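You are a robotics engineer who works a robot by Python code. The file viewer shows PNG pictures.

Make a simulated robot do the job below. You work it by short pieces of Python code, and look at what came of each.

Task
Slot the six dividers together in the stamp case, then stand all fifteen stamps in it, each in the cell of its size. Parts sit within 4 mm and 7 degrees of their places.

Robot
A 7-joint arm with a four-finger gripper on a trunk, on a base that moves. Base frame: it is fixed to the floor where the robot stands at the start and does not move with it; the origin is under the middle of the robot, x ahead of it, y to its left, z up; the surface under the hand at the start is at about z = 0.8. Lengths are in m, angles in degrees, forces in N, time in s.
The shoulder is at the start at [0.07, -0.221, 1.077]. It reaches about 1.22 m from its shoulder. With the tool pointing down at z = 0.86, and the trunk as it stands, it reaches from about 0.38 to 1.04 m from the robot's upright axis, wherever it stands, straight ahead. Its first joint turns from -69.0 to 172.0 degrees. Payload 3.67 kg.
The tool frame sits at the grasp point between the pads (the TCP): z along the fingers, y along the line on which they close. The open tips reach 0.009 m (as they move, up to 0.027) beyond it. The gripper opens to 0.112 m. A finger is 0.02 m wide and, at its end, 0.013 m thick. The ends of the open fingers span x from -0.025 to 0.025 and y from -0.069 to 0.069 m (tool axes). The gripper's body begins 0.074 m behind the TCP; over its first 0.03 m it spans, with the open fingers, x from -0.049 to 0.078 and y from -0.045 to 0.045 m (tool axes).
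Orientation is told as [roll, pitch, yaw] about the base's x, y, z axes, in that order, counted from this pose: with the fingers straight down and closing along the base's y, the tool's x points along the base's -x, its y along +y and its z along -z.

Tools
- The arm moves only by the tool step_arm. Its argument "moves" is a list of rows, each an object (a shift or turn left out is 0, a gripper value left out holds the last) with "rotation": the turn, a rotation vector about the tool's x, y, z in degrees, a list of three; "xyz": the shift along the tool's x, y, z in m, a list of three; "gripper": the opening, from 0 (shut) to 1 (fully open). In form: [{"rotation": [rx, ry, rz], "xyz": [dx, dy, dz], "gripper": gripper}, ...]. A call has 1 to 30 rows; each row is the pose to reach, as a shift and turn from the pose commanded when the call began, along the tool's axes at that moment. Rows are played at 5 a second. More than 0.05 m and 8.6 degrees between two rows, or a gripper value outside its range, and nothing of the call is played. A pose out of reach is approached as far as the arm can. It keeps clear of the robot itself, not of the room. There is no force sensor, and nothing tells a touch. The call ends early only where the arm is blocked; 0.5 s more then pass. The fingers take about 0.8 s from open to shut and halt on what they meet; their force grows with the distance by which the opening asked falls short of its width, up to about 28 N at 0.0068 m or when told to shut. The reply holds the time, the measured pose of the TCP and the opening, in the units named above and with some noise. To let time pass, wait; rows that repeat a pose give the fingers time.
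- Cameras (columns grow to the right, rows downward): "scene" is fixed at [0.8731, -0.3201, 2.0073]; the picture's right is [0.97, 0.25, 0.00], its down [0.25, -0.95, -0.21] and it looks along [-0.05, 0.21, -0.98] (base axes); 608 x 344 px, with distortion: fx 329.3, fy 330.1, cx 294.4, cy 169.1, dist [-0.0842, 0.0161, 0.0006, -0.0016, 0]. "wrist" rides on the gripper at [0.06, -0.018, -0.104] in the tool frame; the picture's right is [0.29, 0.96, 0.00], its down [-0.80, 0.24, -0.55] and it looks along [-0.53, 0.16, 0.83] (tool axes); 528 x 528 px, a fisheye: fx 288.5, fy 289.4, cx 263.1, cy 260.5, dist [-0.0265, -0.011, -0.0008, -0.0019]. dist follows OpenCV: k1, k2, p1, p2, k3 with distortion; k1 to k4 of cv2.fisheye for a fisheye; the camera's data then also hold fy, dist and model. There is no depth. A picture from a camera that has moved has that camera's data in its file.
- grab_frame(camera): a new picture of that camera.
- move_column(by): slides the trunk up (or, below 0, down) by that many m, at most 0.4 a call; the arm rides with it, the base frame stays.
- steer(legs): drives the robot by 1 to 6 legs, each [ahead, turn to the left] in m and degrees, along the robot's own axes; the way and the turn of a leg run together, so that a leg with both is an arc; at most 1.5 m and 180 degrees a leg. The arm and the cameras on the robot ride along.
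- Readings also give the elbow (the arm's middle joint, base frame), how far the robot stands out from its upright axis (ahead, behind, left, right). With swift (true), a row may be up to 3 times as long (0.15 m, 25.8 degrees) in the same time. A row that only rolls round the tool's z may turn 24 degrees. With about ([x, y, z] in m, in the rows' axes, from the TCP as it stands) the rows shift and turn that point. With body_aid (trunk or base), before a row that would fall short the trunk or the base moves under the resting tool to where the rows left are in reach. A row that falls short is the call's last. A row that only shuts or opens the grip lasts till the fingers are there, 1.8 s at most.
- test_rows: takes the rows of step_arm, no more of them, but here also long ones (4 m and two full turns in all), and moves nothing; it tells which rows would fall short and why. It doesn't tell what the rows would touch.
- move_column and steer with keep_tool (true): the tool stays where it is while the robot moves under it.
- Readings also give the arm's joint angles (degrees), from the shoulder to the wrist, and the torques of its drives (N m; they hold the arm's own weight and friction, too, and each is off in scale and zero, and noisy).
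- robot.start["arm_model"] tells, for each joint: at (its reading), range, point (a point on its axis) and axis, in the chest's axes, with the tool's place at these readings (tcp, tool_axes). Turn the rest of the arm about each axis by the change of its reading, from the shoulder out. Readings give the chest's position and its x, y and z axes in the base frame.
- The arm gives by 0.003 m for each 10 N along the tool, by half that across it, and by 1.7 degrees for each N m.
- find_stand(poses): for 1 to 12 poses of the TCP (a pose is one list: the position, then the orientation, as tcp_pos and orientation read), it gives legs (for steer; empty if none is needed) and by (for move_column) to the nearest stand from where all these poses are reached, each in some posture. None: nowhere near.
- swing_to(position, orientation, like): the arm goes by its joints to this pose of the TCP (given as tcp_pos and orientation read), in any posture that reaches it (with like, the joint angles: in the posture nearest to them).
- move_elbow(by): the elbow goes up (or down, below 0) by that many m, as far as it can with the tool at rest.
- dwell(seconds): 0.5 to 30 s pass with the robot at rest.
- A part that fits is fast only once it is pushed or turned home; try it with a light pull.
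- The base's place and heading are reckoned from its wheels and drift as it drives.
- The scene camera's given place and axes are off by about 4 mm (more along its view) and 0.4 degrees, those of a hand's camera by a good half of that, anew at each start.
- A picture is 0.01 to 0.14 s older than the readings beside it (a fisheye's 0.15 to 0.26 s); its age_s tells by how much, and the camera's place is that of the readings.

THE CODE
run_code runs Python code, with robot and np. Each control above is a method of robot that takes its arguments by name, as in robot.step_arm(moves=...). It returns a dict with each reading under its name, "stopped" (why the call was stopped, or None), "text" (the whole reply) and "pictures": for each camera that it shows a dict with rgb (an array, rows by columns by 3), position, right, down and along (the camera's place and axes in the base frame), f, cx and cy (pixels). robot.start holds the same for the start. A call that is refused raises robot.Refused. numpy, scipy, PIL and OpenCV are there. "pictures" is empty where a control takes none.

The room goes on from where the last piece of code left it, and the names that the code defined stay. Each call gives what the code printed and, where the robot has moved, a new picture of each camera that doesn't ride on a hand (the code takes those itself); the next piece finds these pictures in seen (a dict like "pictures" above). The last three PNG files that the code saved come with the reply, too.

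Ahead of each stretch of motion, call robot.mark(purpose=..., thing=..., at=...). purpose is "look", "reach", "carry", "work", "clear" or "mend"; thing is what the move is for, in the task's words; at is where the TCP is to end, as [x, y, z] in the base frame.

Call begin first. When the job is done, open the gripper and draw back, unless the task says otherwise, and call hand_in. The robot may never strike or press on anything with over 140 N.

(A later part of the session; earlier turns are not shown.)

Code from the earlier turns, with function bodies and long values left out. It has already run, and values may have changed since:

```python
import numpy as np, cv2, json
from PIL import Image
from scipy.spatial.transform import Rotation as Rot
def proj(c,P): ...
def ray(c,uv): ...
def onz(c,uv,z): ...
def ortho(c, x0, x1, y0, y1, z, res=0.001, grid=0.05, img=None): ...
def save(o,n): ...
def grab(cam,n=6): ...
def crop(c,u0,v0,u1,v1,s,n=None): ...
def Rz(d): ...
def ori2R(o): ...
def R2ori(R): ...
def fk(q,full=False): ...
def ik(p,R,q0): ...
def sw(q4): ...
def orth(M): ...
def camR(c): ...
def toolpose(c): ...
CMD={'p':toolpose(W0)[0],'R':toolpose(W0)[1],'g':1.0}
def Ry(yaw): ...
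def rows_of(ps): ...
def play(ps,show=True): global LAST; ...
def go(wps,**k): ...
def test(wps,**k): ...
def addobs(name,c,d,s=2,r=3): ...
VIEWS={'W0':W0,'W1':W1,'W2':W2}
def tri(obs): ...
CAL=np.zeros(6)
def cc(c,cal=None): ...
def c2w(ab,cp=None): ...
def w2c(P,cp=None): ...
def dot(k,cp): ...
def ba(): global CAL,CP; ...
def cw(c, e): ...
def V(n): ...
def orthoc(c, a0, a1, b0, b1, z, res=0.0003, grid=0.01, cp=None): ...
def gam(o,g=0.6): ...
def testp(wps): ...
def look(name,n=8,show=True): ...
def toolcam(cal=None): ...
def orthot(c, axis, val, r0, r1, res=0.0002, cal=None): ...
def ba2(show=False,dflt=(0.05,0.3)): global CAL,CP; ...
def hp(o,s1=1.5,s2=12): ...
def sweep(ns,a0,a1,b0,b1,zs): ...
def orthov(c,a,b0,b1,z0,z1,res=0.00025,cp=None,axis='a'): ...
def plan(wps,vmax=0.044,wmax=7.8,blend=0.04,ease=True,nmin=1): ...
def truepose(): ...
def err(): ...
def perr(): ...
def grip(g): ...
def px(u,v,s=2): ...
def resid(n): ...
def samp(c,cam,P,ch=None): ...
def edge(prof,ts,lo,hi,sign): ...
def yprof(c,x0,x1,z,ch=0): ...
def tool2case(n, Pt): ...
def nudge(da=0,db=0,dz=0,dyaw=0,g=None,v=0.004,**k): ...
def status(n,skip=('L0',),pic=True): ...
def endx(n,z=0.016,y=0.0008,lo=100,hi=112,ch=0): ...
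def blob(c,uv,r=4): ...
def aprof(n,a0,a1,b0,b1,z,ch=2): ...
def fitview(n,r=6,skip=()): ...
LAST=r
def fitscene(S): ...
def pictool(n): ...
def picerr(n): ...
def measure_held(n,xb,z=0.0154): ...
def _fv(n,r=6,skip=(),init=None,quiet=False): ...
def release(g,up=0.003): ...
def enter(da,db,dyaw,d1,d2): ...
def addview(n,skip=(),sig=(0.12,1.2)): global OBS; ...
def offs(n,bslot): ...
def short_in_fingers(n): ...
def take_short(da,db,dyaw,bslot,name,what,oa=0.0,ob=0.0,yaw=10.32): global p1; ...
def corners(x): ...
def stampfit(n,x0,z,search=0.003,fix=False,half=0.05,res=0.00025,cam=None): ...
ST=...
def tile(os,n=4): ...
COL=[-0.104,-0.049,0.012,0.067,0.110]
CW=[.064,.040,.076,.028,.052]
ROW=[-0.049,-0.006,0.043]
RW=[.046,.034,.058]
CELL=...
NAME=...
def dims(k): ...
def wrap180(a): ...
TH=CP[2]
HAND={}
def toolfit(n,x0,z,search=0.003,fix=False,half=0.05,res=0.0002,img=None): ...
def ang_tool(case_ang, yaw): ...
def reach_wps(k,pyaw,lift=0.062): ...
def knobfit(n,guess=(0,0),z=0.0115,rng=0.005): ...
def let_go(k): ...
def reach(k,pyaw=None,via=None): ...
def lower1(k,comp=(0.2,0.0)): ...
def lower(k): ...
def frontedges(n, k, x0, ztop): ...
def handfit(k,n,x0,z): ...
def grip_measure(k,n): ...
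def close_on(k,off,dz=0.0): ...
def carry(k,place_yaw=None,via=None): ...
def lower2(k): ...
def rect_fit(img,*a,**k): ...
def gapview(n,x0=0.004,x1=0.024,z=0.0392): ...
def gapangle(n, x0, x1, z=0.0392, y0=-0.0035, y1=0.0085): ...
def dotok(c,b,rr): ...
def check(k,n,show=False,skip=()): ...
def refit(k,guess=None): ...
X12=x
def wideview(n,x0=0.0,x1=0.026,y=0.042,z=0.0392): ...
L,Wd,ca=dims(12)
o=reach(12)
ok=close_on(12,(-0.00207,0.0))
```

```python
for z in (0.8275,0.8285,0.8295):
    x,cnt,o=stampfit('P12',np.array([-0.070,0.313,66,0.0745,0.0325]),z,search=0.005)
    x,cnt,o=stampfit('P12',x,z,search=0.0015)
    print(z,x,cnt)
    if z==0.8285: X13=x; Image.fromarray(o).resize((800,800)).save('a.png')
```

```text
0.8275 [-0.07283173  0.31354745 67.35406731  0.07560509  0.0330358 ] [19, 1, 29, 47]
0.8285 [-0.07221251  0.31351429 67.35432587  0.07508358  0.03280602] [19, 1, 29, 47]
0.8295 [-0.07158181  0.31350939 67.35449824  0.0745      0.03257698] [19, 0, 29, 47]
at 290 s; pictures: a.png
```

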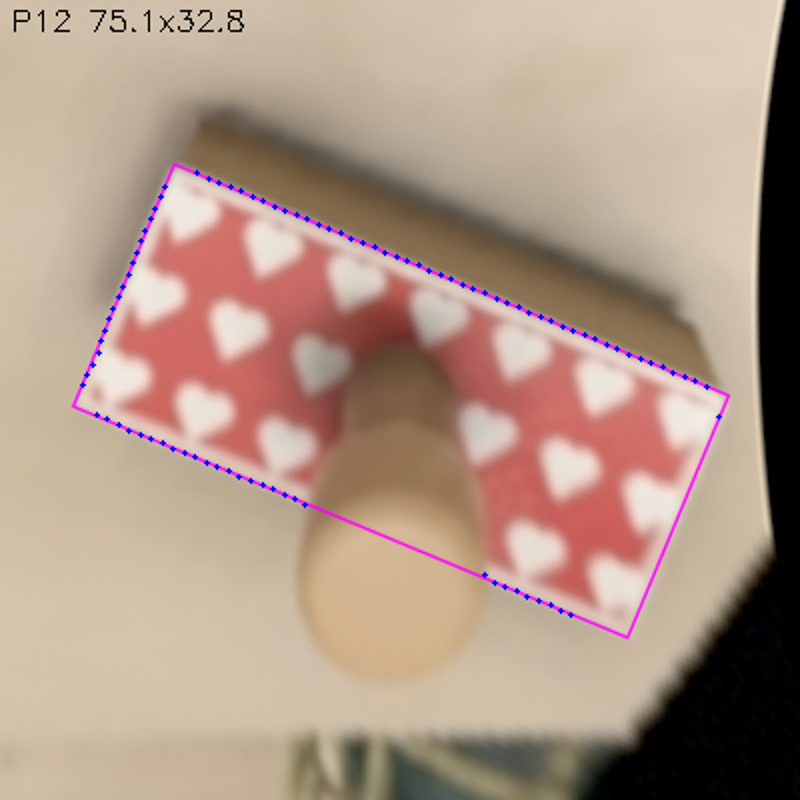

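```python
ST[13]=[-0.0718,0.3135,67.35,0.0745,0.0326]
o=carry(12)
print(o)
```

```text
t 293.2 cmd [0.6775 0.0024 0.8954] [-0.   0.  10.1] meas [0.674, 0.0021, 0.8965] [-0.1, 0.0, 10.4] w 0.0154 q [163.3, 16.3, -10.3, 139.3, -31.5, -24.1, 37.0] tq [19.97, -15.98, 3.48, -7.13, 0.11, -0.1, -0.02]
H12 tool [0.6756 0.0019 0.8957] [ 0.01  0.03 10.31]
H12 dots [('N0', 0.13), ('N1', 0.03), ('N2', 0.11), ('N3', 0.06), ('F2', 0.15), ('R0', 0.12), ('R1', 0.31), ('L0', 0.25)] VE [ 0.01  0.08 -0.02  0.01  0.25  0.31]
H12 in hand [ -1.24   0.01 -90.09] [(21.09, -0.13, 86.0, 69.5), (21.99, -0.05, 127.0, 64.0)]
need da -0.59 db 0.13 dyaw -0.30; bottom z 840.2 picerr [-1.98  0.09  0.5 ] [0.03 0.11 0.2 ]
(np.float64(-0.5850880896237296), np.float64(0.13083917163932146), np.float64(-0.302706863312153), np.float64(840.1998555582394))
at 294 s; pictures: scene, w.png, a.png
```

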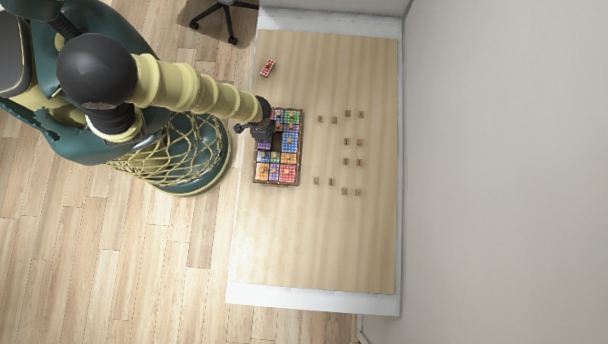

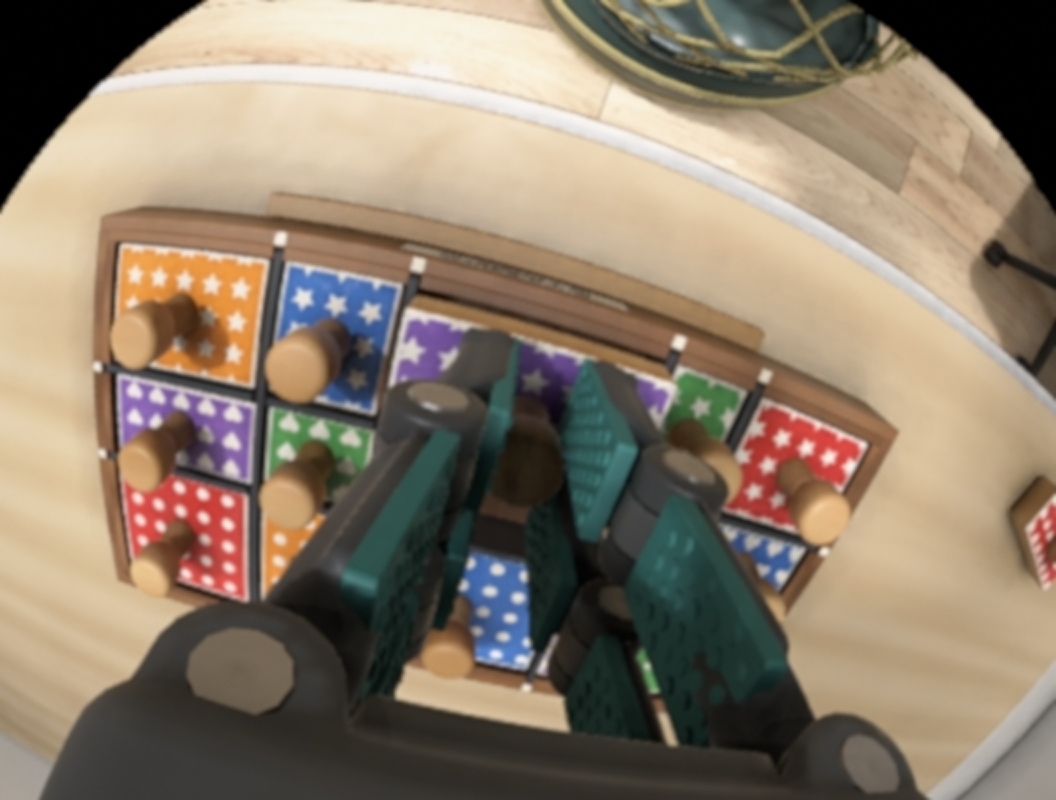

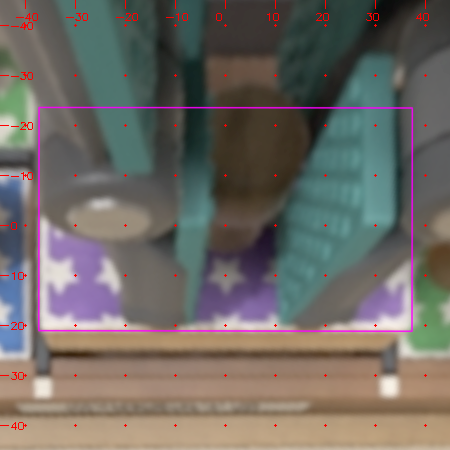

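```python
ok=lower(12)
print(ok)
```

```text
tq [19.14, -15.91, 3.11, -6.42, 0.24, -0.09, 0.06]
I12 tool [0.6735 0.0009 0.884 ] [0.07 0.03 9.8 ]
I12 dots [('N0', 0.15), ('N1', 0.08), ('N2', 0.08), ('N3', 0.21), ('F2', 0.21), ('R0', 0.03), ('R1', 0.18), ('L0', 0.11)] VE [-0.06 -0.12  0.15  0.77  1.45  0.17]
I12 in hand [ -1.23  -0.08 -90.21] [(21.1, -0.23, 90.0, 70.5), (20.78, -0.2, 118.0, 70.0)]
need da 0.31 db -0.18 dyaw 0.04; bottom z 828.5 picerr [-2.25  0.4   1.04] [-0.01 -0.08  0.16]
tq [20.21, -14.81, 2.39, -4.01, 0.53, -0.51, 0.1]
J12 tool [0.674  0.0009 0.8722] [-0.04 -0.1   9.97]
J12 dots [('N0', 0.18), ('N1', 0.04), ('N2', 0.14), ('N3', 0.15), ('R0', 0.02), ('R1', 0.14)] VE [ 0.05  0.05 -0.06  0.75  0.47  2.02]
J12 in hand [ -1.51   0.11 -90.2 ] [(20.82, -0.19, 88.0, 71.0), (22.53, -0.21, 135.0, 71.0)]
need da -0.02 db 0.62 dyaw 0.09; bottom z 818.5 picerr [-2.33 -0.52  3.28] [ 0.02 -0.06  0.09]
True
at 296 s; pictures: scene, a.png, j.png
```

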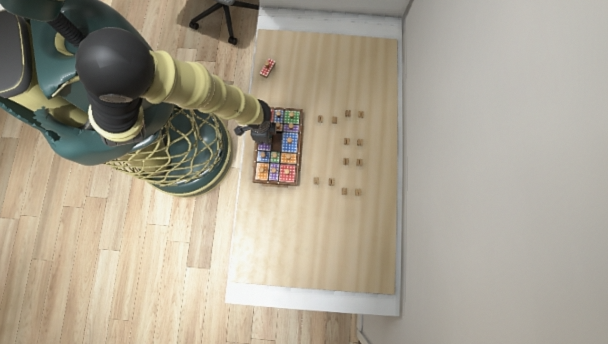

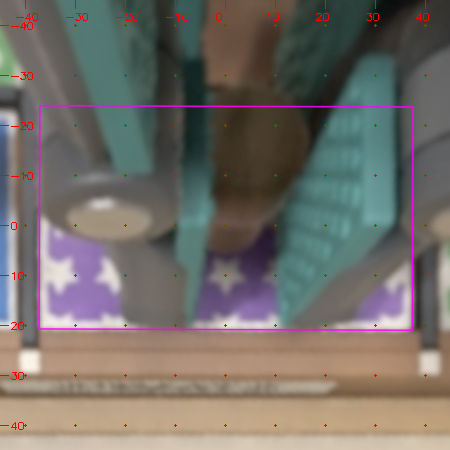

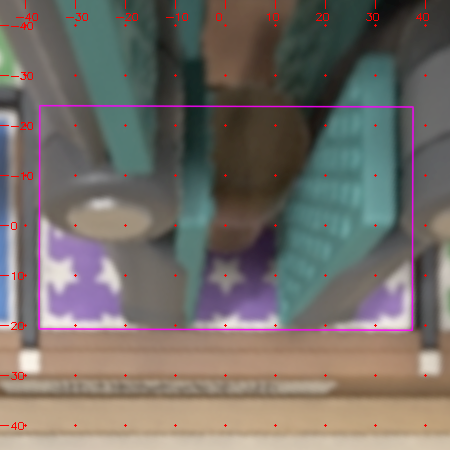

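```python
o=check(12,'J12b',True)
```

```text
J12b tool [0.674  0.0009 0.8722] [-0.04 -0.1   9.97]
J12b dots [('N0', 0.18), ('N1', 0.03), ('N2', 0.14), ('N3', 0.16), ('R0', 0.03), ('R1', 0.14)] VE [ 0.05  0.05 -0.06  0.74  0.47  2.02]
J12b in hand [ -1.51   0.1  -90.19] [(20.82, -0.18, 89.0, 71.0), (22.52, -0.19, 137.0, 71.0)]
need da -0.02 db 0.63 dyaw 0.09; bottom z 818.5 picerr [-2.34 -0.52  3.28] [ 0.02 -0.06  0.09]
at 296 s; pictures: w.png, a.png
```

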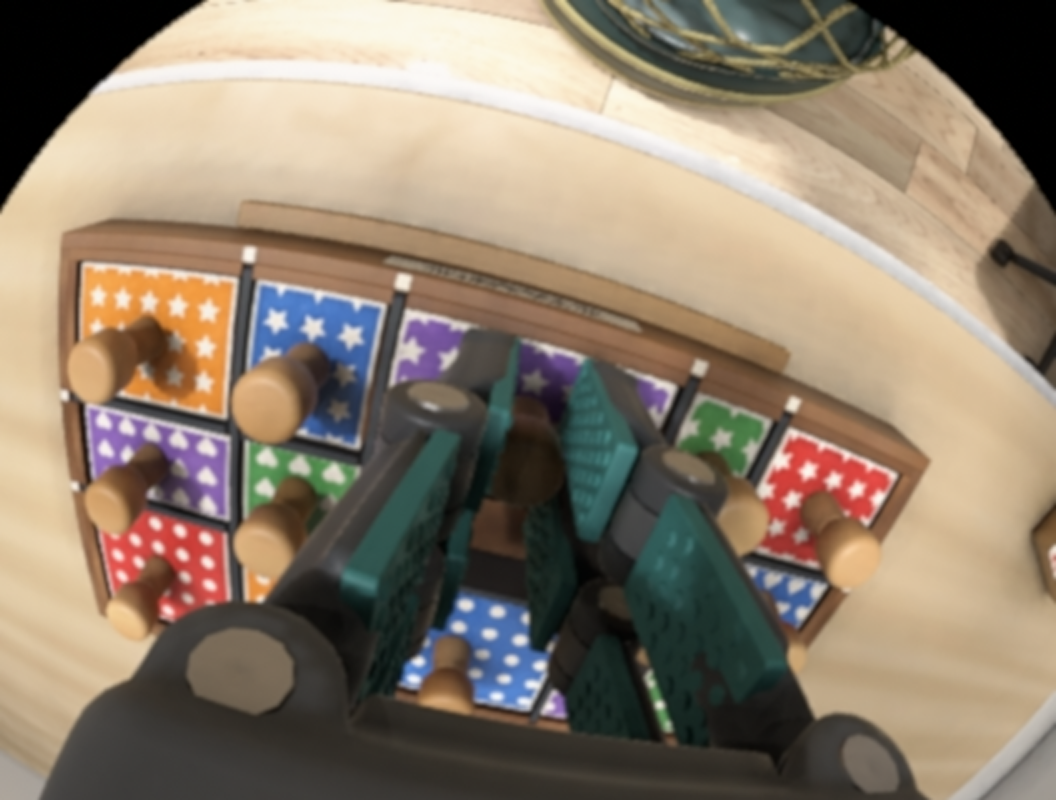

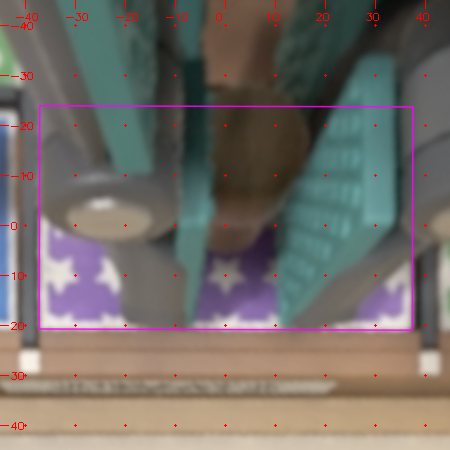

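```python
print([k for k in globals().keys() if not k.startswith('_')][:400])
print(LAST.keys())
for n in ['J14','J15','J4','J5','J6','J10','J3','J9','J8','J7','J1','J2','J11','J12','I12','H12']:
    if n in VIEWS:
        try: print(n,*picerr(n), {k:v for k,v in VIEWS[n].items() if k in ('tq','joint torques')})
        except Exception as e: print(n,e)
print(VIEWS['J12'].keys())
```

```text
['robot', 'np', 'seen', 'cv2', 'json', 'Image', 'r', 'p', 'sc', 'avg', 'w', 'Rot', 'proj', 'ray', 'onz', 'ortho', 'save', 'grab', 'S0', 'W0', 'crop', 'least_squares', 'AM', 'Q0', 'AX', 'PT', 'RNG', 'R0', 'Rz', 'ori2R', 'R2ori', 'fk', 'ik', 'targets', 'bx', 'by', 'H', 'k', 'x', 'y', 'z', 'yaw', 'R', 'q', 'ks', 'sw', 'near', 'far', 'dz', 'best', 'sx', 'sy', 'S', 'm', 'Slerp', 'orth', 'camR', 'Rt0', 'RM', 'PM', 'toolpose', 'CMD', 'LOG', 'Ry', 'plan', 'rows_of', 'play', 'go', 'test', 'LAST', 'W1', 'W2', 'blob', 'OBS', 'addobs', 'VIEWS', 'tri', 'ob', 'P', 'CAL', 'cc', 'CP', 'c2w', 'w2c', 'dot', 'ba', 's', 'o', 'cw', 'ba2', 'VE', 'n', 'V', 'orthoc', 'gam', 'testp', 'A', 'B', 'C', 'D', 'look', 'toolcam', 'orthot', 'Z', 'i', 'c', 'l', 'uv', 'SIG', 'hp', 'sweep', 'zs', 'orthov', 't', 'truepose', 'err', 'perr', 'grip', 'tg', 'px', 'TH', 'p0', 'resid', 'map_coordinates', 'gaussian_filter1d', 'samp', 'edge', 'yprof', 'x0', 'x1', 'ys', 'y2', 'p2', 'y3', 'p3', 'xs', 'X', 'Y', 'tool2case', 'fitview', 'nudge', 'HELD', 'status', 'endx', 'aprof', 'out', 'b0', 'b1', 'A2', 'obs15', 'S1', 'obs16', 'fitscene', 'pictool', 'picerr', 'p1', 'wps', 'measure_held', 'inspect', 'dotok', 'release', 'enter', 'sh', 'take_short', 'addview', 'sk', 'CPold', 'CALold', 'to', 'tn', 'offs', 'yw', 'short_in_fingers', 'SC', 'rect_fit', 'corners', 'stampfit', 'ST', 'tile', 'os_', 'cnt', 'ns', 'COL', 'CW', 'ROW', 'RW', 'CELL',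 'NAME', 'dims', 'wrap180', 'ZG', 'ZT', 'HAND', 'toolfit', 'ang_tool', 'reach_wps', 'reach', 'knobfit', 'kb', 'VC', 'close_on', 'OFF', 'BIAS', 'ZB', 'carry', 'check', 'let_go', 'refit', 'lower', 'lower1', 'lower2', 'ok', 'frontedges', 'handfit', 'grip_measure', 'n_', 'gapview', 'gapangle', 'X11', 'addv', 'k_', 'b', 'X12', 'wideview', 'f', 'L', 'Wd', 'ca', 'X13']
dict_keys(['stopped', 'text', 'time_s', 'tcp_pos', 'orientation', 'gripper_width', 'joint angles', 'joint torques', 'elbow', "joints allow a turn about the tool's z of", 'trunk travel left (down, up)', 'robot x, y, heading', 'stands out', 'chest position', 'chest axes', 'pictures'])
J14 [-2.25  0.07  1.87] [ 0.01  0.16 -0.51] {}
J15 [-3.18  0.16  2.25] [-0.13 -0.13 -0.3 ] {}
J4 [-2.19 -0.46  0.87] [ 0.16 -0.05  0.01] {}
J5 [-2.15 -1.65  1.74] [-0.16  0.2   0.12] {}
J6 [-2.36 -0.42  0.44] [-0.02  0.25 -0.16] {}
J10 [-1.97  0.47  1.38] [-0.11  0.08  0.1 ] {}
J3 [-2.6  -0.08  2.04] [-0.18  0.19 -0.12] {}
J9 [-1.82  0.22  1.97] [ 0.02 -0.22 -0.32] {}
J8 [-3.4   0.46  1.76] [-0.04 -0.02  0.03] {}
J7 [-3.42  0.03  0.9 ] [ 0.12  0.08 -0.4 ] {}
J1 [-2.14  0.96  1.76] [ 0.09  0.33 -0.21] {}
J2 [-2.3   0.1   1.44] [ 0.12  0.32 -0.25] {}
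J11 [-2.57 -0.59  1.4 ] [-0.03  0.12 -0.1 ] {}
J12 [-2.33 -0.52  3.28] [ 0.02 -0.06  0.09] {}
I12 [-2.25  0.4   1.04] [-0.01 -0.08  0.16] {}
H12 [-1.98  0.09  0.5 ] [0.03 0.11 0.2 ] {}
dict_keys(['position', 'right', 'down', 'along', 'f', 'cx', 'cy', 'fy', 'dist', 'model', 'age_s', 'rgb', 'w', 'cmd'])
at 296 s; pictures: none, as the robot has not moved
```

```python
print(COL,CW,ROW,RW)
ims=[]
for n in ('G12','I12','J12'):
    ims.append(gam(orthot(VIEWS[n],'z',0.0389,(0.0,0.04),(-0.05,0.05),0.0001,CAL),0.7))
save(np.vstack(ims),'a.png')
```

```text
[-0.104, -0.049, 0.012, 0.067, 0.11] [0.064, 0.04, 0.076, 0.028, 0.052] [-0.049, -0.006, 0.043] [0.046, 0.034, 0.058]
at 296 s; pictures: a.png
```

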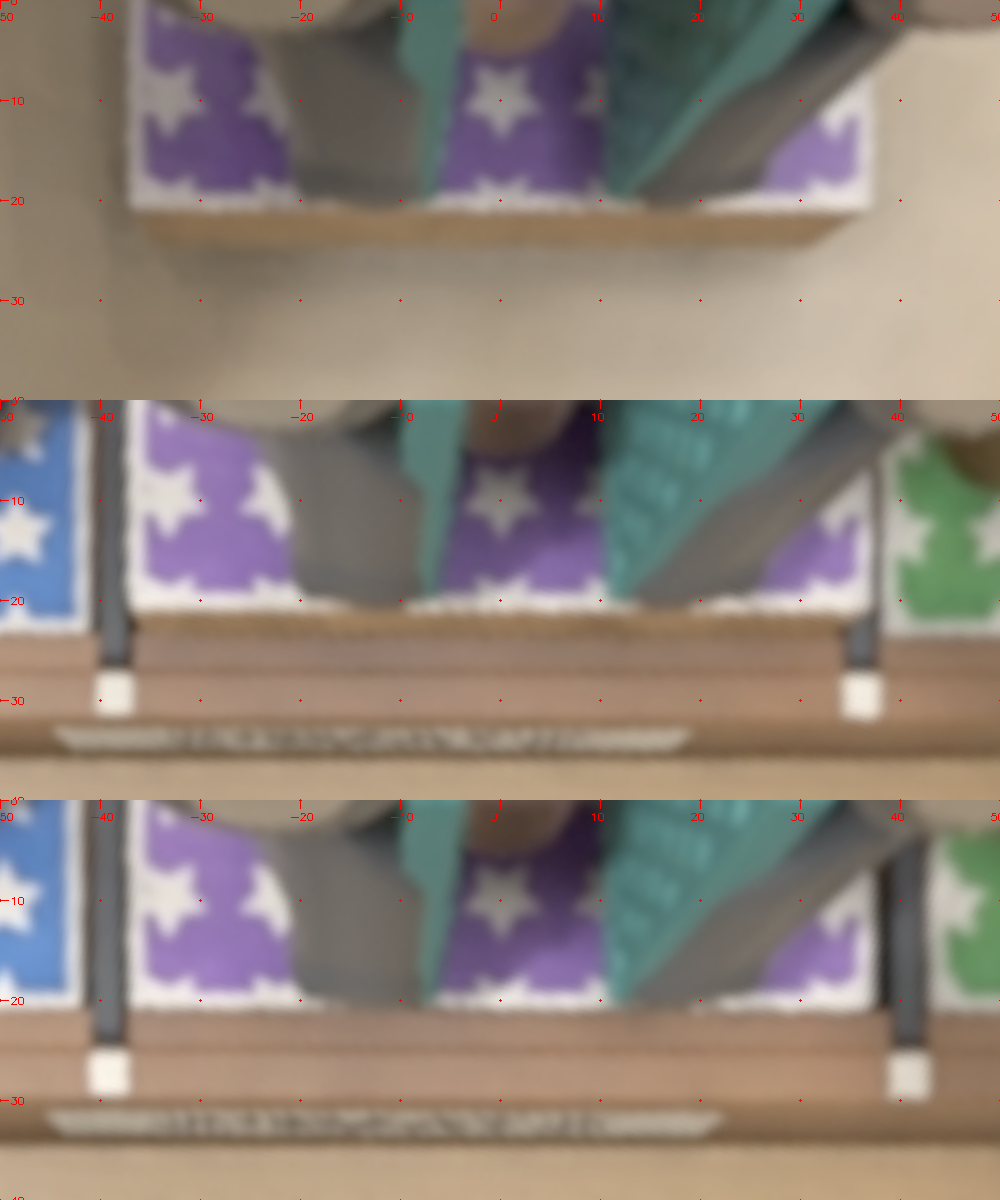

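```python
for k in [14,15,4,5,6,10,3,9,8,7,1,2,11,12]:
    print(k,NAME[k],CELL[k],np.round(HAND[k]['need'],2),round(HAND[k].get('z',0.0392)*1000,1))
q=np.array(LAST['joint angles']); print(q,LAST['joint torques'],LAST['tcp_pos'],CMD['p'])
CA=np.array(LAST['chest axes']).T
def jac(q):
    p,R=fk(q); J=np.zeros((6,7))
    for i in range(7):
        d=q.copy(); d[i]+=0.01; p2,R2=fk(d)
        J[:3,i]=(p2-p)/np.radians(0.01); J[3:,i]=Rot.from_matrix(R2@R.T).as_rotvec()/np.radians(0.01)
    return np.vstack([CA@J[:3],CA@J[3:]])
J=jac(q); print(np.round(J,3))
dt=np.array([20.21,-14.81,2.39,-4.01,0.53,-0.51,0.1])-np.array([19.14,-15.91,3.11,-6.42,0.24,-0.09,0.06])
wg=1/np.array([.6,.6,.4,.4,.08,.08,.04])
F=np.linalg.lstsq((J.T*wg[:,None])[:,:3],-dt*wg,rcond=None)[0]; print('F on tool',F, 'res',dt+J[:3].T@F)
```

```text
14 large orange (0, 0) [ -0.64   0.45   0.14 816.77] 39.2
15 oblong orange (1, 2) [  0.26  -0.39  -0.1  817.46] 39.2
4 large blue (2, 2) [ -0.71  -0.07  -0.21 816.08] 39.2
5 narrow purple (3, 2) [ -0.62   1.04  -0.48 816.94] 39.2
6 square blue (1, 0) [ -0.69   0.86   0.17 815.64] 37.3
10 narrow green (3, 0) [ -0.89  -0.2   -3.68 816.58] 39.0
3 small orange (3, 1) [ -0.18   0.1   -0.08 817.24] 39.1
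9 large green (4, 2) [ -0.29  -1.05   0.15 817.18] 39.6
8 small green (1, 1) [  0.71  -0.51  -0.12 816.96] 39.6
7 large red (0, 2) [  0.26   0.     0.32 816.09] 39.2
1 long purple (0, 1) [  0.18  -0.44   0.08 816.95] 38.9
2 red star (4, 0) [  0.71   0.29   0.31 816.63] 39.3
11 oblong blue (4, 1) [ -0.05  -0.24  -0.1  816.59] 39.2
12 large purple (2, 0) [ -0.02   0.63   0.09 818.48] 38.9
[160.   15.5 -10.9 139.7 -31.9 -20.1  37.5] [20.21, -14.81, 2.39, -4.01, 0.53, -0.51, 0.1] [0.6734, 0.0018, 0.8735] [0.67686298 0.00229948 0.87091184]
[[ 0.171 -0.064 -0.1   -0.645 -0.056  0.149 -0.   ]
 [ 0.112  0.025  0.446 -0.167  0.051  0.163 -0.   ]
 [ 0.398 -0.109  0.068 -0.175 -0.     0.    -0.   ]
 [ 0.546  0.787  0.422 -0.292  0.233  0.738  0.001]
 [-0.838  0.513 -0.044  0.939  0.254 -0.675  0.001]
 [ 0.    -0.342  0.905  0.182 -0.939  0.    -1.   ]]
F on tool [ 3.24402179  0.12015048 -1.14577536] res [ 1.18272161  1.02111433 -1.06876375  0.49951178  0.11385356  0.08409691  0.03991507]
at 296 s; pictures: none, as the robot has not moved
```

```python
let_go(12)
look('K12',show=False); fitview('K12')
print(picerr('K12'))
for z in (0.8335,0.8353):
    x,cnt,o=stampfit('K12',np.array([ROW[0],COL[2],90,0.07465,0.04465]),z,search=0.0015)
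    print(z,x,cnt)
ims=[]
for n in ('J12','K12'):
    ims.append(gam(orthot(VIEWS[n],'z',0.0389,(-0.03,0.04),(-0.05,0.05),0.0001,CAL),0.7))
save(np.vstack(ims),'a.png')
```

```text
K12 tool [0.6728 0.0013 0.872 ] [ 0.09 -0.13 10.05]
K12 dots [('N0', 0.14), ('N1', 0.11), ('N2', 0.08), ('N3', 0.29), ('R0', 0.06), ('R1', 0.12)] VE [ 0.01  0.03 -0.01  0.75  0.13  0.23]
(array([-3.42, -0.28,  0.25]), array([ 0.1 , -0.1 ,  0.22]))
0.8335 [-0.04875347  0.01152931 90.02700417  0.0745797   0.04465   ] [4, 13, 28, 0]
0.8353 [-0.0492574   0.01127976 90.00669248  0.07358137  0.04465   ] [5, 11, 27, 0]
at 297 s; pictures: scene, a.png
```

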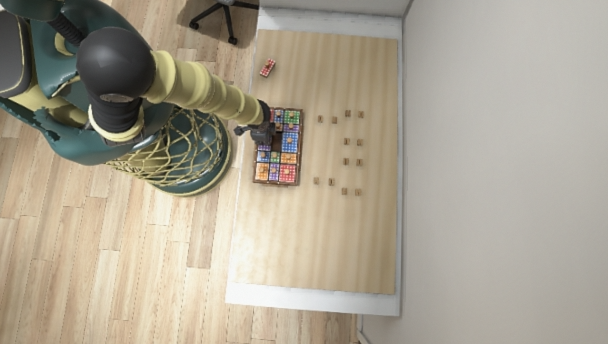

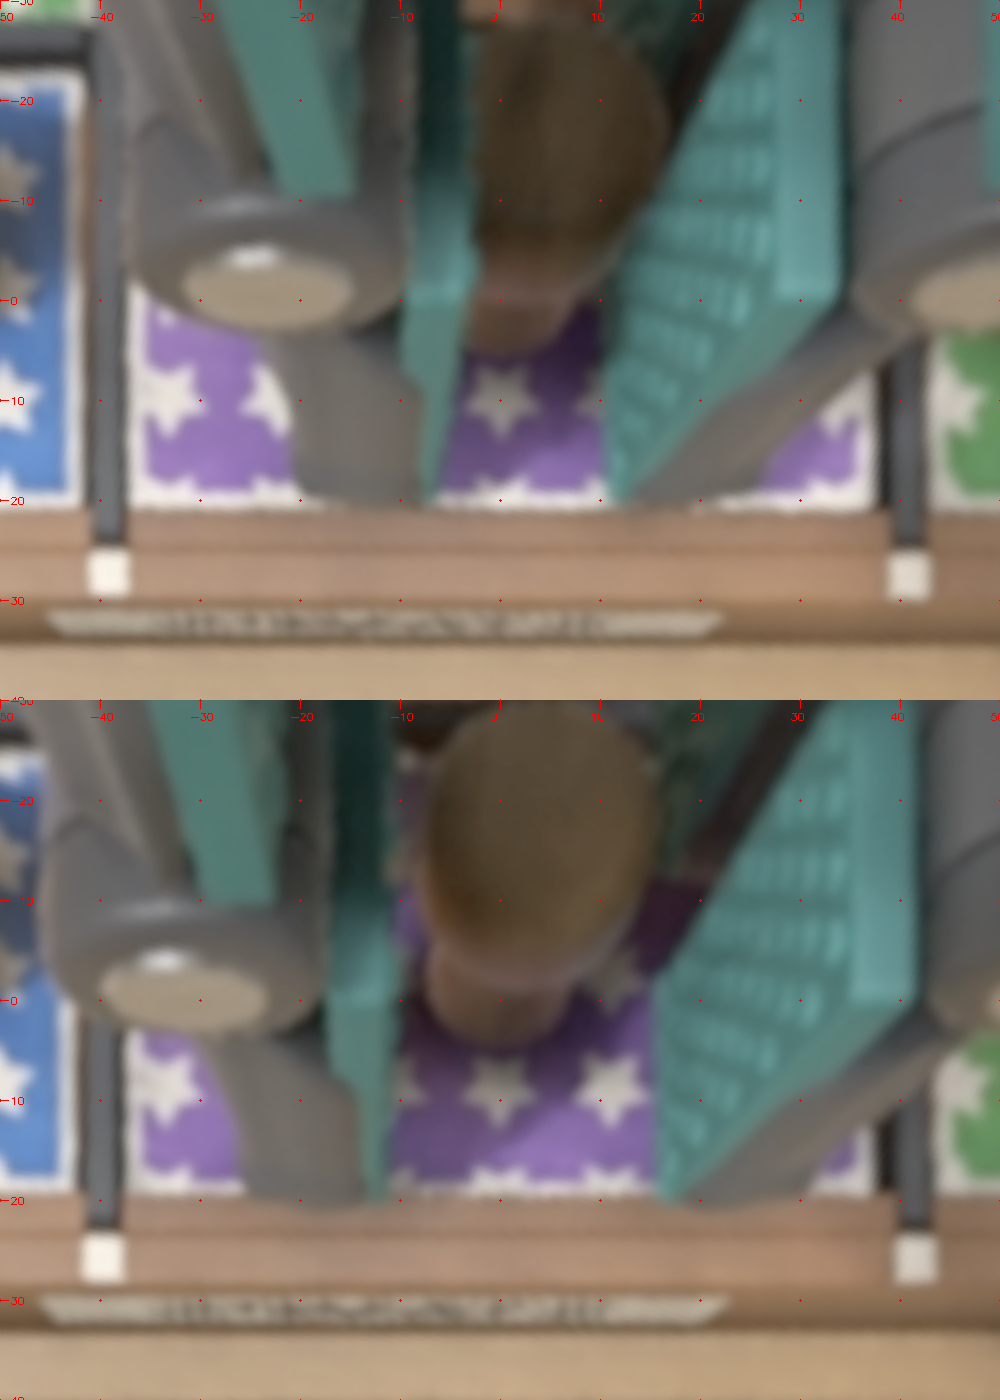

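```python
L,Wd,ca=dims(13); print('pyaw',TH-wrap180(ca-ST[13][2]))
o=reach(13)
print(o)
```

```text
pyaw -12.569834478225825
t 300.0 cmd [0.603  0.2956 0.8678] [ -0.     0.   -12.57] meas [0.5995, 0.2949, 0.8672] [-0.3, 0.1, -12.4] w 0.0469 q [151.0, -7.9, 17.5, 125.1, -4.3, -25.3, 68.5] tq [26.15, 13.51, -0.87, -7.41, -0.04, -0.06, 0.04]
P13 tool [0.5992 0.2953 0.8676] [ -0.33   0.13 -12.55]
P13 knob x,y,r [-2.7  1.4  9.6]
P13 tool fit x,y,ang,L,W [-0.85 -1.38 90.07 74.65 29.86] [1, 0, 8, 35]
P13 tool fit x,y,ang,L,W [-0.85 -1.38 90.07 74.65 29.86] [1, 0, 8, 35]
expected size 74.65 32.65
None
at 300 s; pictures: scene, w.png, a.png
```

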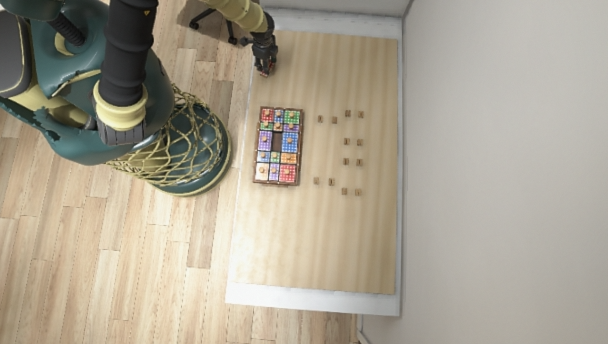

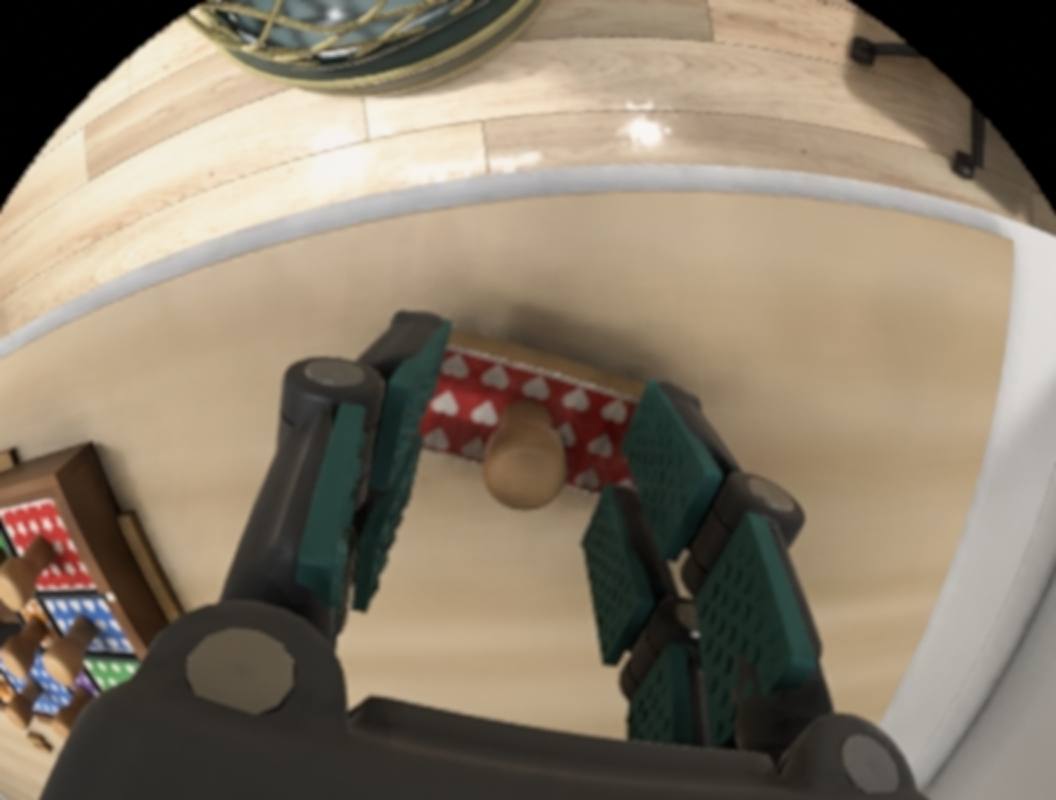

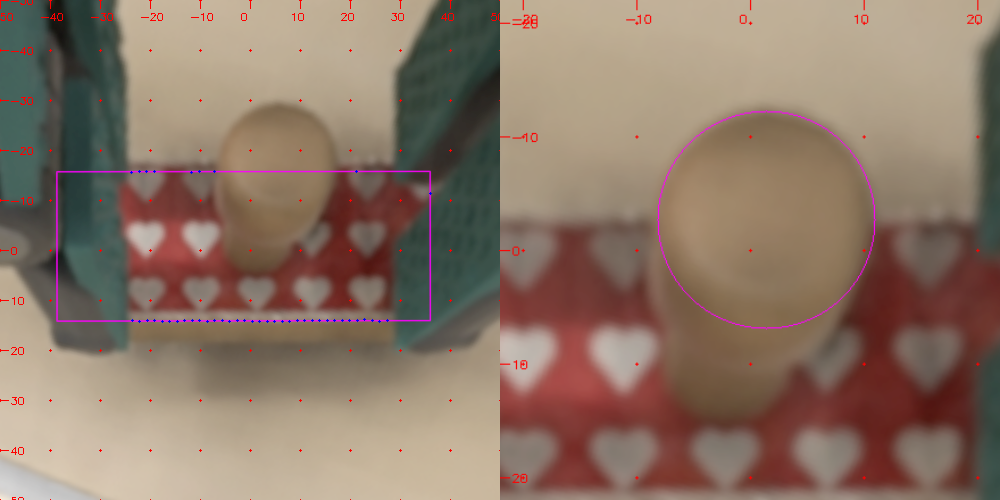

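```python
HAND[13]['pre']=np.array([-0.0022,0.0013,90.07,0.07465,0.03265])
ok=close_on(13,(-0.0022,0.0013))
print(ok,HAND[13])
```

```text
t 300.9 cmd [0.6041 0.2964 0.8678] [ -0.     0.   -12.57] meas [0.5995, 0.2961, 0.8682] [-0.3, 0.2, -12.4] w 0.0156 q [150.9, -7.8, 17.4, 124.9, -4.3, -25.5, 68.4] tq [26.75, 11.47, 0.19, -7.16, 0.04, -0.16, -0.05]
G13 tool [0.601  0.296  0.8677] [ -0.33   0.18 -12.51]
G13 in hand [-1.35  0.4  90.56] [(14.98, 0.63, 34.0, 71.0), (15.87, 0.52, 60.0, 68.5)]
top of block at tool z 38.9
G13 in hand [-1.28  0.39 90.56] [(15.05, 0.64, 34.0, 71.0), (15.94, 0.52, 62.0, 68.5)]
True {'pyaw': np.float64(-12.569834478225825), 'pre': array([-0.0022 ,  0.0013 , 90.07   ,  0.07465,  0.03265]), 'z': np.float64(0.03894934498281985), 'g': array([-0.00127579,  0.00038528, 90.56448773,  0.07465   ,  0.03265   ])}
at 301 s; pictures: scene, g.png
```

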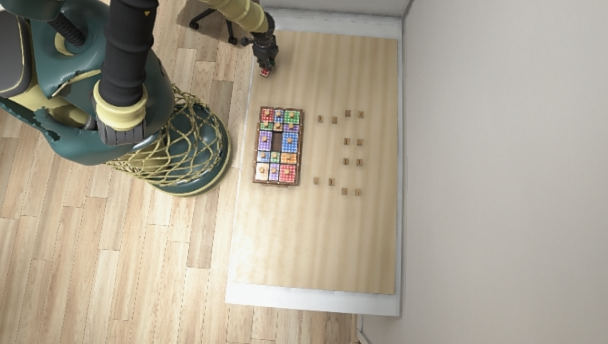

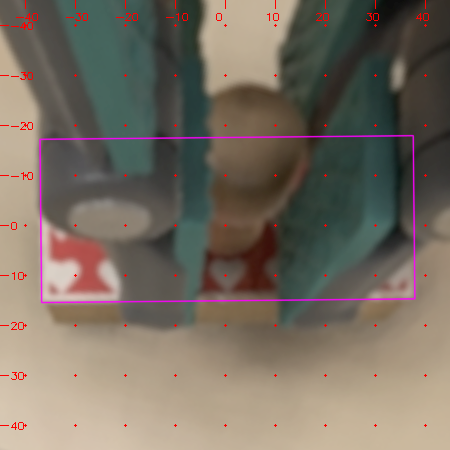

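```python
o=carry(13)
print(o)
```

```text
t 304.2 cmd [0.7199 0.0096 0.8954] [ 0.    0.   10.74] meas [0.7166, 0.0099, 0.8956] [0.0, -0.2, 10.7] w 0.0156 q [161.0, 18.7, -9.4, 133.9, -32.6, -27.4, 36.4] tq [21.57, -17.99, 4.69, -7.02, 0.09, -0.07, -0.04]
H13 tool [0.7165 0.0091 0.8963] [-0.14 -0.12 10.8 ]
H13 dots [('N0', 0.12), ('N1', 0.09), ('N2', 0.05), ('N3', 0.02), ('F0', 0.16), ('R0', 0.15), ('R1', 0.09), ('L0', 0.14), ('L1', 0.38)] VE [-0.1   0.2  -0.08  1.67  0.74 -0.83]
H13 in hand [-1.13  0.4  90.45] [(15.2, 0.42, 68.0, 70.0), (16.39, 0.49, 54.0, 71.0)]
need da -0.50 db -0.02 dyaw -0.19; bottom z 839.5 picerr [-1.97  0.38 -0.23] [-0.2   0.09 -0.02]
(np.float64(-0.49618499377135966), np.float64(-0.022007372008575957), np.float64(-0.18965053899886186), np.float64(839.464941474111))
at 305 s; pictures: scene, w.png, a.png
```

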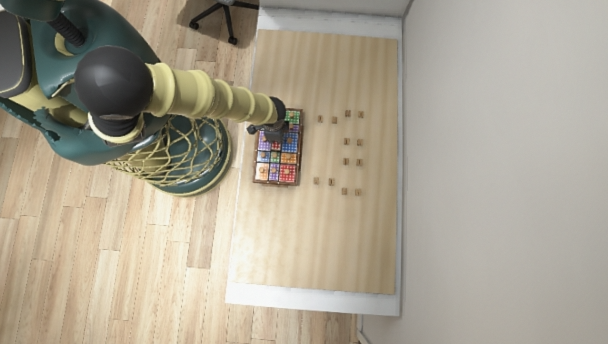

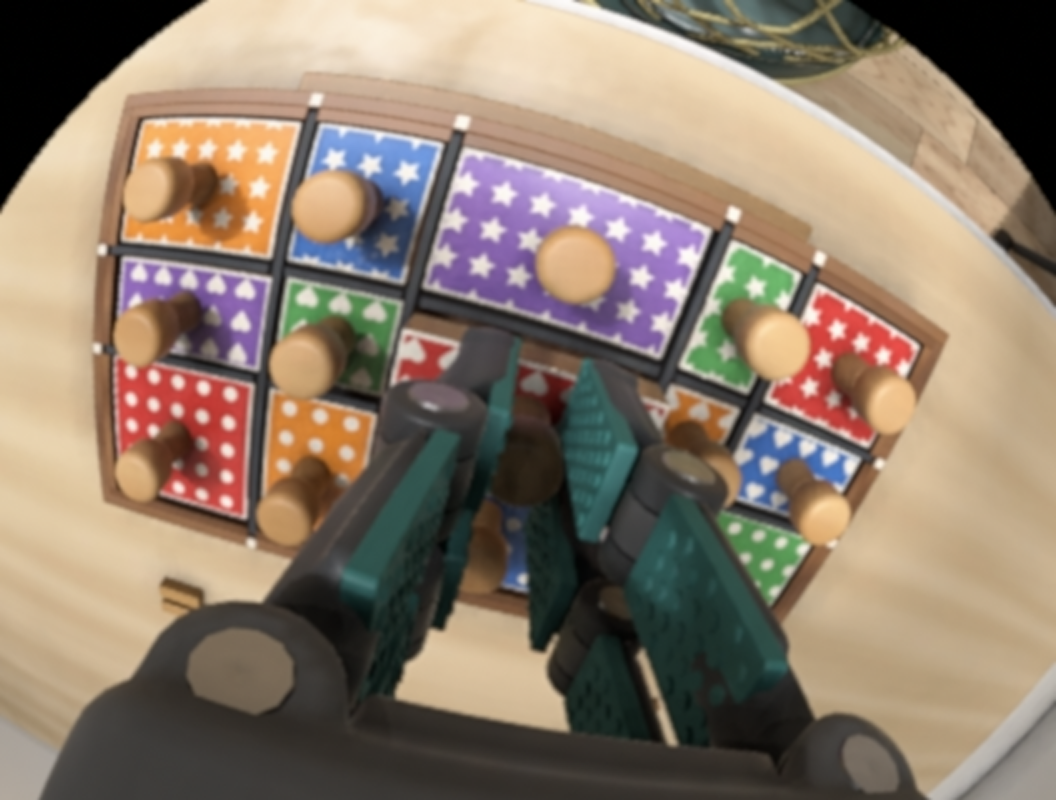

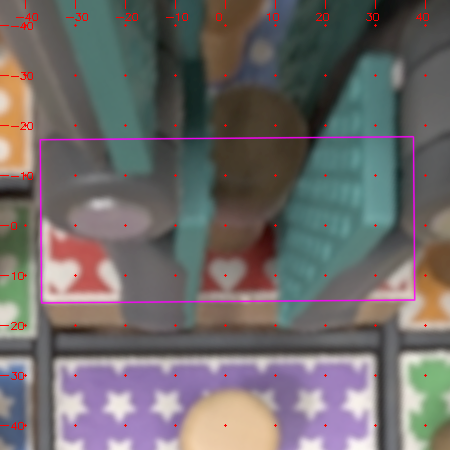

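```python
ok=lower(13)
print(ok)
```

```text
tq [20.3, -16.32, 3.44, -7.08, -0.08, -0.33, -0.17]
I13 tool [0.7158 0.0071 0.8846] [-0.06 -0.12 10.75]
I13 dots [('N0', 0.13), ('N1', 0.09), ('N2', 0.09), ('N3', 0.04), ('F0', 0.07), ('R0', 0.09), ('R1', 0.09), ('L0', 0.21)] VE [-0.09  0.07 -0.05  1.74  1.31  0.5 ]
I13 in hand [-1.12  0.32 90.51] [(15.21, 0.39, 73.0, 71.0), (14.92, 0.65, 64.0, 70.5)]
need da 0.06 db 1.33 dyaw -0.16; bottom z 829.2 picerr [-1.93 -0.92  1.  ] [-0.14 -0.03  0.14]
tq [18.39, -16.11, 4.04, -5.37, 0.4, 0.39, -0.01]
J13 tool [0.7162 0.0079 0.8735] [-0.23 -0.13 10.28]
J13 dots [('N0', 0.15), ('N1', 0.09), ('N2', 0.03), ('N3', 0.04), ('F0', 0.13), ('R0', 0.05), ('R1', 0.09), ('L0', 0.15)] VE [ 0.03  0.21 -0.09  1.17  1.43 -0.45]
no top edge
handfit failed Initial guess is outside of provided bounds
need da 0.34 db 0.15 dyaw 0.34; bottom z 817.1 picerr [-2.15 -0.36  1.88] [-0.17  0.07 -0.28]
True
at 307 s; pictures: scene, a.png, j.png
```

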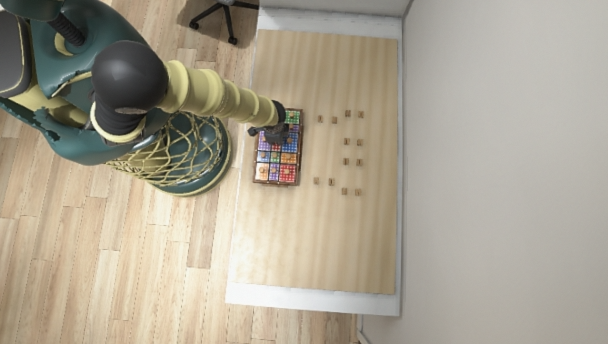

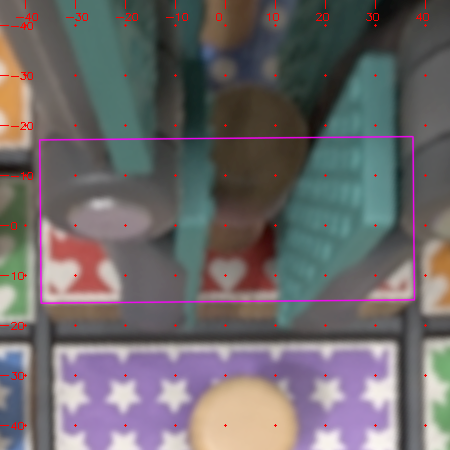

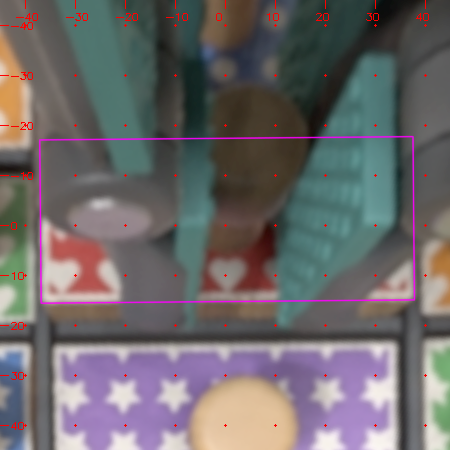

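```python
ims=[]
for n in ('I13','J13'):
    ims.append(gam(orthot(VIEWS[n],'z',0.0389,(-0.01,0.04),(-0.05,0.05),0.0001,CAL),0.7))
save(np.vstack(ims),'a.png')
```

```text
at 307 s; pictures: a.png
```

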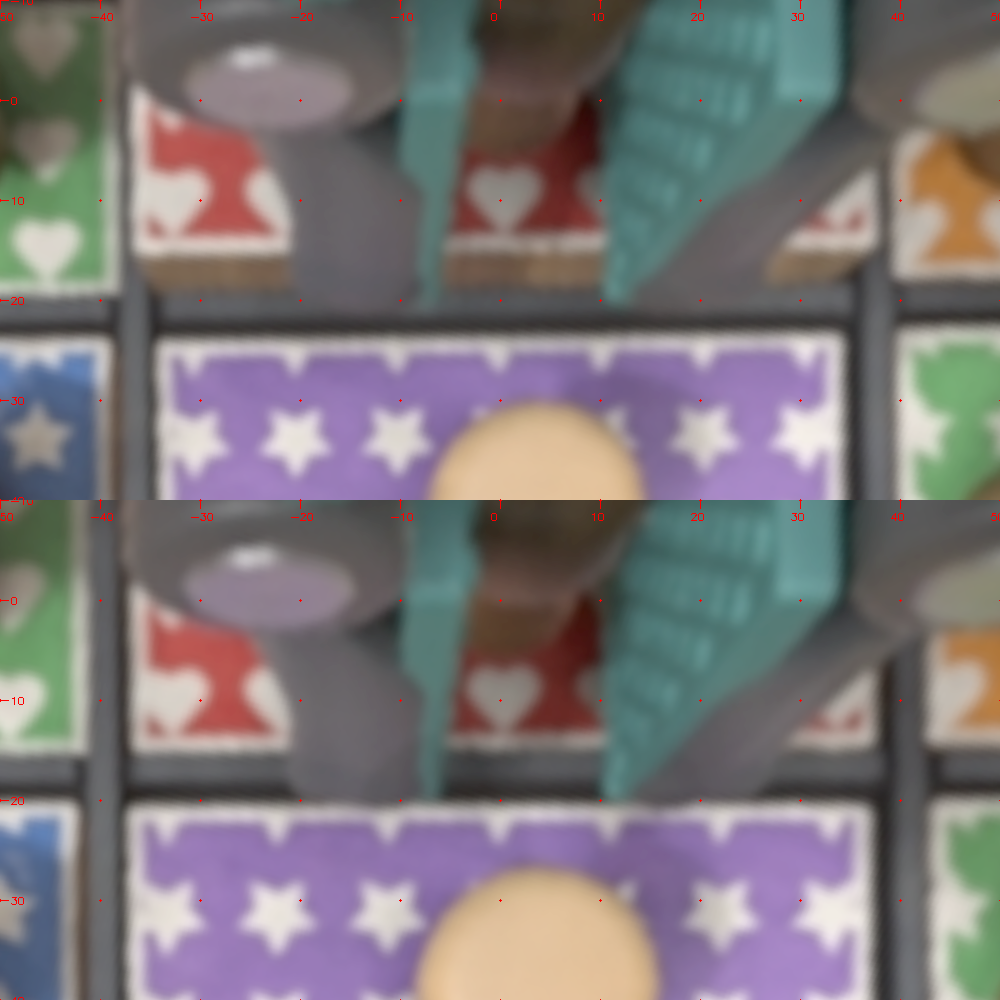

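```python
p0=CMD['p'].copy(); tg=np.r_[p0[:2],1.01]
robot.mark(purpose='clear',thing='long red stamp and stamp case',at=tg.tolist())
play([(p0+[0,0,0.001],CMD['R'].copy(),0.215)],show=False)
ps=plan([(np.r_[p0[:2],0.918],None,0.215,0.025),(tg,None,1.0,0.03)],blend=0.02)
print([ (round(p[2],3),round(g,2)) for p,R,g in ps])
t=robot.test_rows(moves=rows_of(ps))['text']; print(t)
if 'every row is in reach' in t:
    play(ps)
```

```text
[(np.float64(0.883), np.float64(0.22)), (np.float64(0.906), np.float64(0.22)), (np.float64(0.93), np.float64(0.33)), (np.float64(0.957), np.float64(0.55)), (np.float64(0.984), np.float64(0.78)), (np.float64(1.001), np.float64(0.92)), (np.float64(1.008), np.float64(0.98)), (np.float64(1.01), np.float64(1.0))]
every row is in reach
t 309.9 cmd [0.7191 0.0101 1.01  ] [ 0.    0.   10.47] meas [0.7152, 0.0109, 1.0112] [-0.3, 0.2, 10.3] w 0.1099 q [169.6, 1.1, -17.3, 130.7, 2.8, -39.2, 3.4] tq [17.44, -9.27, -1.9, -9.84, 0.1, -0.02, 0.13]
at 310 s; pictures: scene
```

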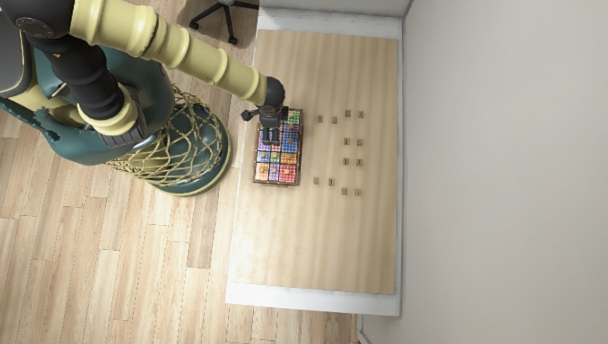

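```python
look('END',show=True); fitview('END')
o=gam(orthoc(V('END'),-0.09,0.09,-0.155,0.155,0.8335,0.00025),0.8)
save(o,'a.png')
for k in range(1,16):
    L,Wd,ca=dims(k); c,r=CELL[k]
    try:
        x,cnt,_=stampfit('END',np.array([ROW[r],COL[c],ca,L+.00065,Wd+.00065]),0.8335,search=0.0018)
        print(k,NAME[k],CELL[k],'cell %.0fx%.0f'%(CW[c]*1000,RW[r]*1000),'off %.1f %.1f mm, %.1f deg'%((x[0]-ROW[r])*1000,(x[1]-COL[c])*1000,wrap180(x[2]-ca)),'size %.1f x %.1f (%.0f x %.0f)'%(x[3]*1000,x[4]*1000,L*1000,Wd*1000),cnt)
    except Exception as e: print(k,e)
```

```text
END tool [0.7172 0.0093 1.0095] [-0.17  0.06 10.22]
END dots [('N0', 0.22), ('N1', 0.08), ('N2', 0.11), ('N3', 0.12), ('F0', 0.07), ('F1', 0.06), ('F2', 0.16), ('F3', 0.3), ('R0', 0.07), ('R1', 0.07), ('L0', 0.16), ('L1', 0.39)] VE [-0.04 -0.   -0.07 -0.33  0.99  0.02]
1 long purple (0, 1) cell 64x34 off -0.0 0.9 mm, -0.2 deg size 63.3 x 32.5 (62 x 32) [19, 19, 39, 30]
2 red star (4, 0) cell 52x46 off -0.1 1.3 mm, -0.1 deg size 50.4 x 44.6 (50 x 44) [24, 18, 30, 30]
3 small orange (3, 1) cell 28x34 off -0.2 0.1 mm, -0.2 deg size 32.8 x 26.4 (32 x 26) [11, 14, 5, 19]
4 large blue (2, 2) cell 76x58 off -0.7 -0.2 mm, 0.1 deg size 74.9 x 57.6 (74 x 56) [19, 35, 47, 28]
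5 narrow purple (3, 2) cell 28x58 off -0.5 -0.7 mm, 0.2 deg size 56.7 x 26.8 (56 x 26) [0, 15, 14, 19]
6 square blue (1, 0) cell 40x46 off -0.4 -0.7 mm, -0.3 deg size 44.2 x 38.5 (44 x 38) [23, 23, 26, 26]
7 large red (0, 2) cell 64x58 off -0.7 -0.5 mm, 0.1 deg size 62.6 x 57.5 (62 x 56) [35, 4, 39, 18]
8 small green (1, 1) cell 40x34 off -1.2 0.6 mm, 0.1 deg size 39.0 x 32.8 (38 x 32) [18, 19, 23, 9]
9 large green (4, 2) cell 52x58 off -0.8 1.0 mm, 0.1 deg size 57.5 x 50.6 (56 x 50) [7, 31, 35, 28]
10 narrow green (3, 0) cell 28x46 off -0.4 0.5 mm, -0.3 deg size 44.3 x 26.4 (44 x 26) [14, 14, 15, 26]
11 oblong blue (4, 1) cell 52x34 off -0.8 0.5 mm, 0.6 deg size 50.3 x 32.9 (50 x 32) [17, 11, 30, 20]
12 large purple (2, 0) cell 76x46 off -0.8 -0.6 mm, 0.1 deg size 74.5 x 44.3 (74 x 44) [24, 26, 47, 47]
13 long red (2, 1) cell 76x34 off -0.7 -0.1 mm, -0.4 deg size 74.6 x 32.8 (74 x 32) [18, 19, 47, 36]
14 large orange (0, 0) cell 64x46 off 0.2 -0.6 mm, 0.1 deg size 62.2 x 44.0 (62 x 44) [26, 26, 38, 38]
15 oblong orange (1, 2) cell 40x58 off -0.7 0.0 mm, 0.1 deg size 57.3 x 39.1 (56 x 38) [15, 23, 22, 35]
at 310 s; pictures: w.png, a.png
```

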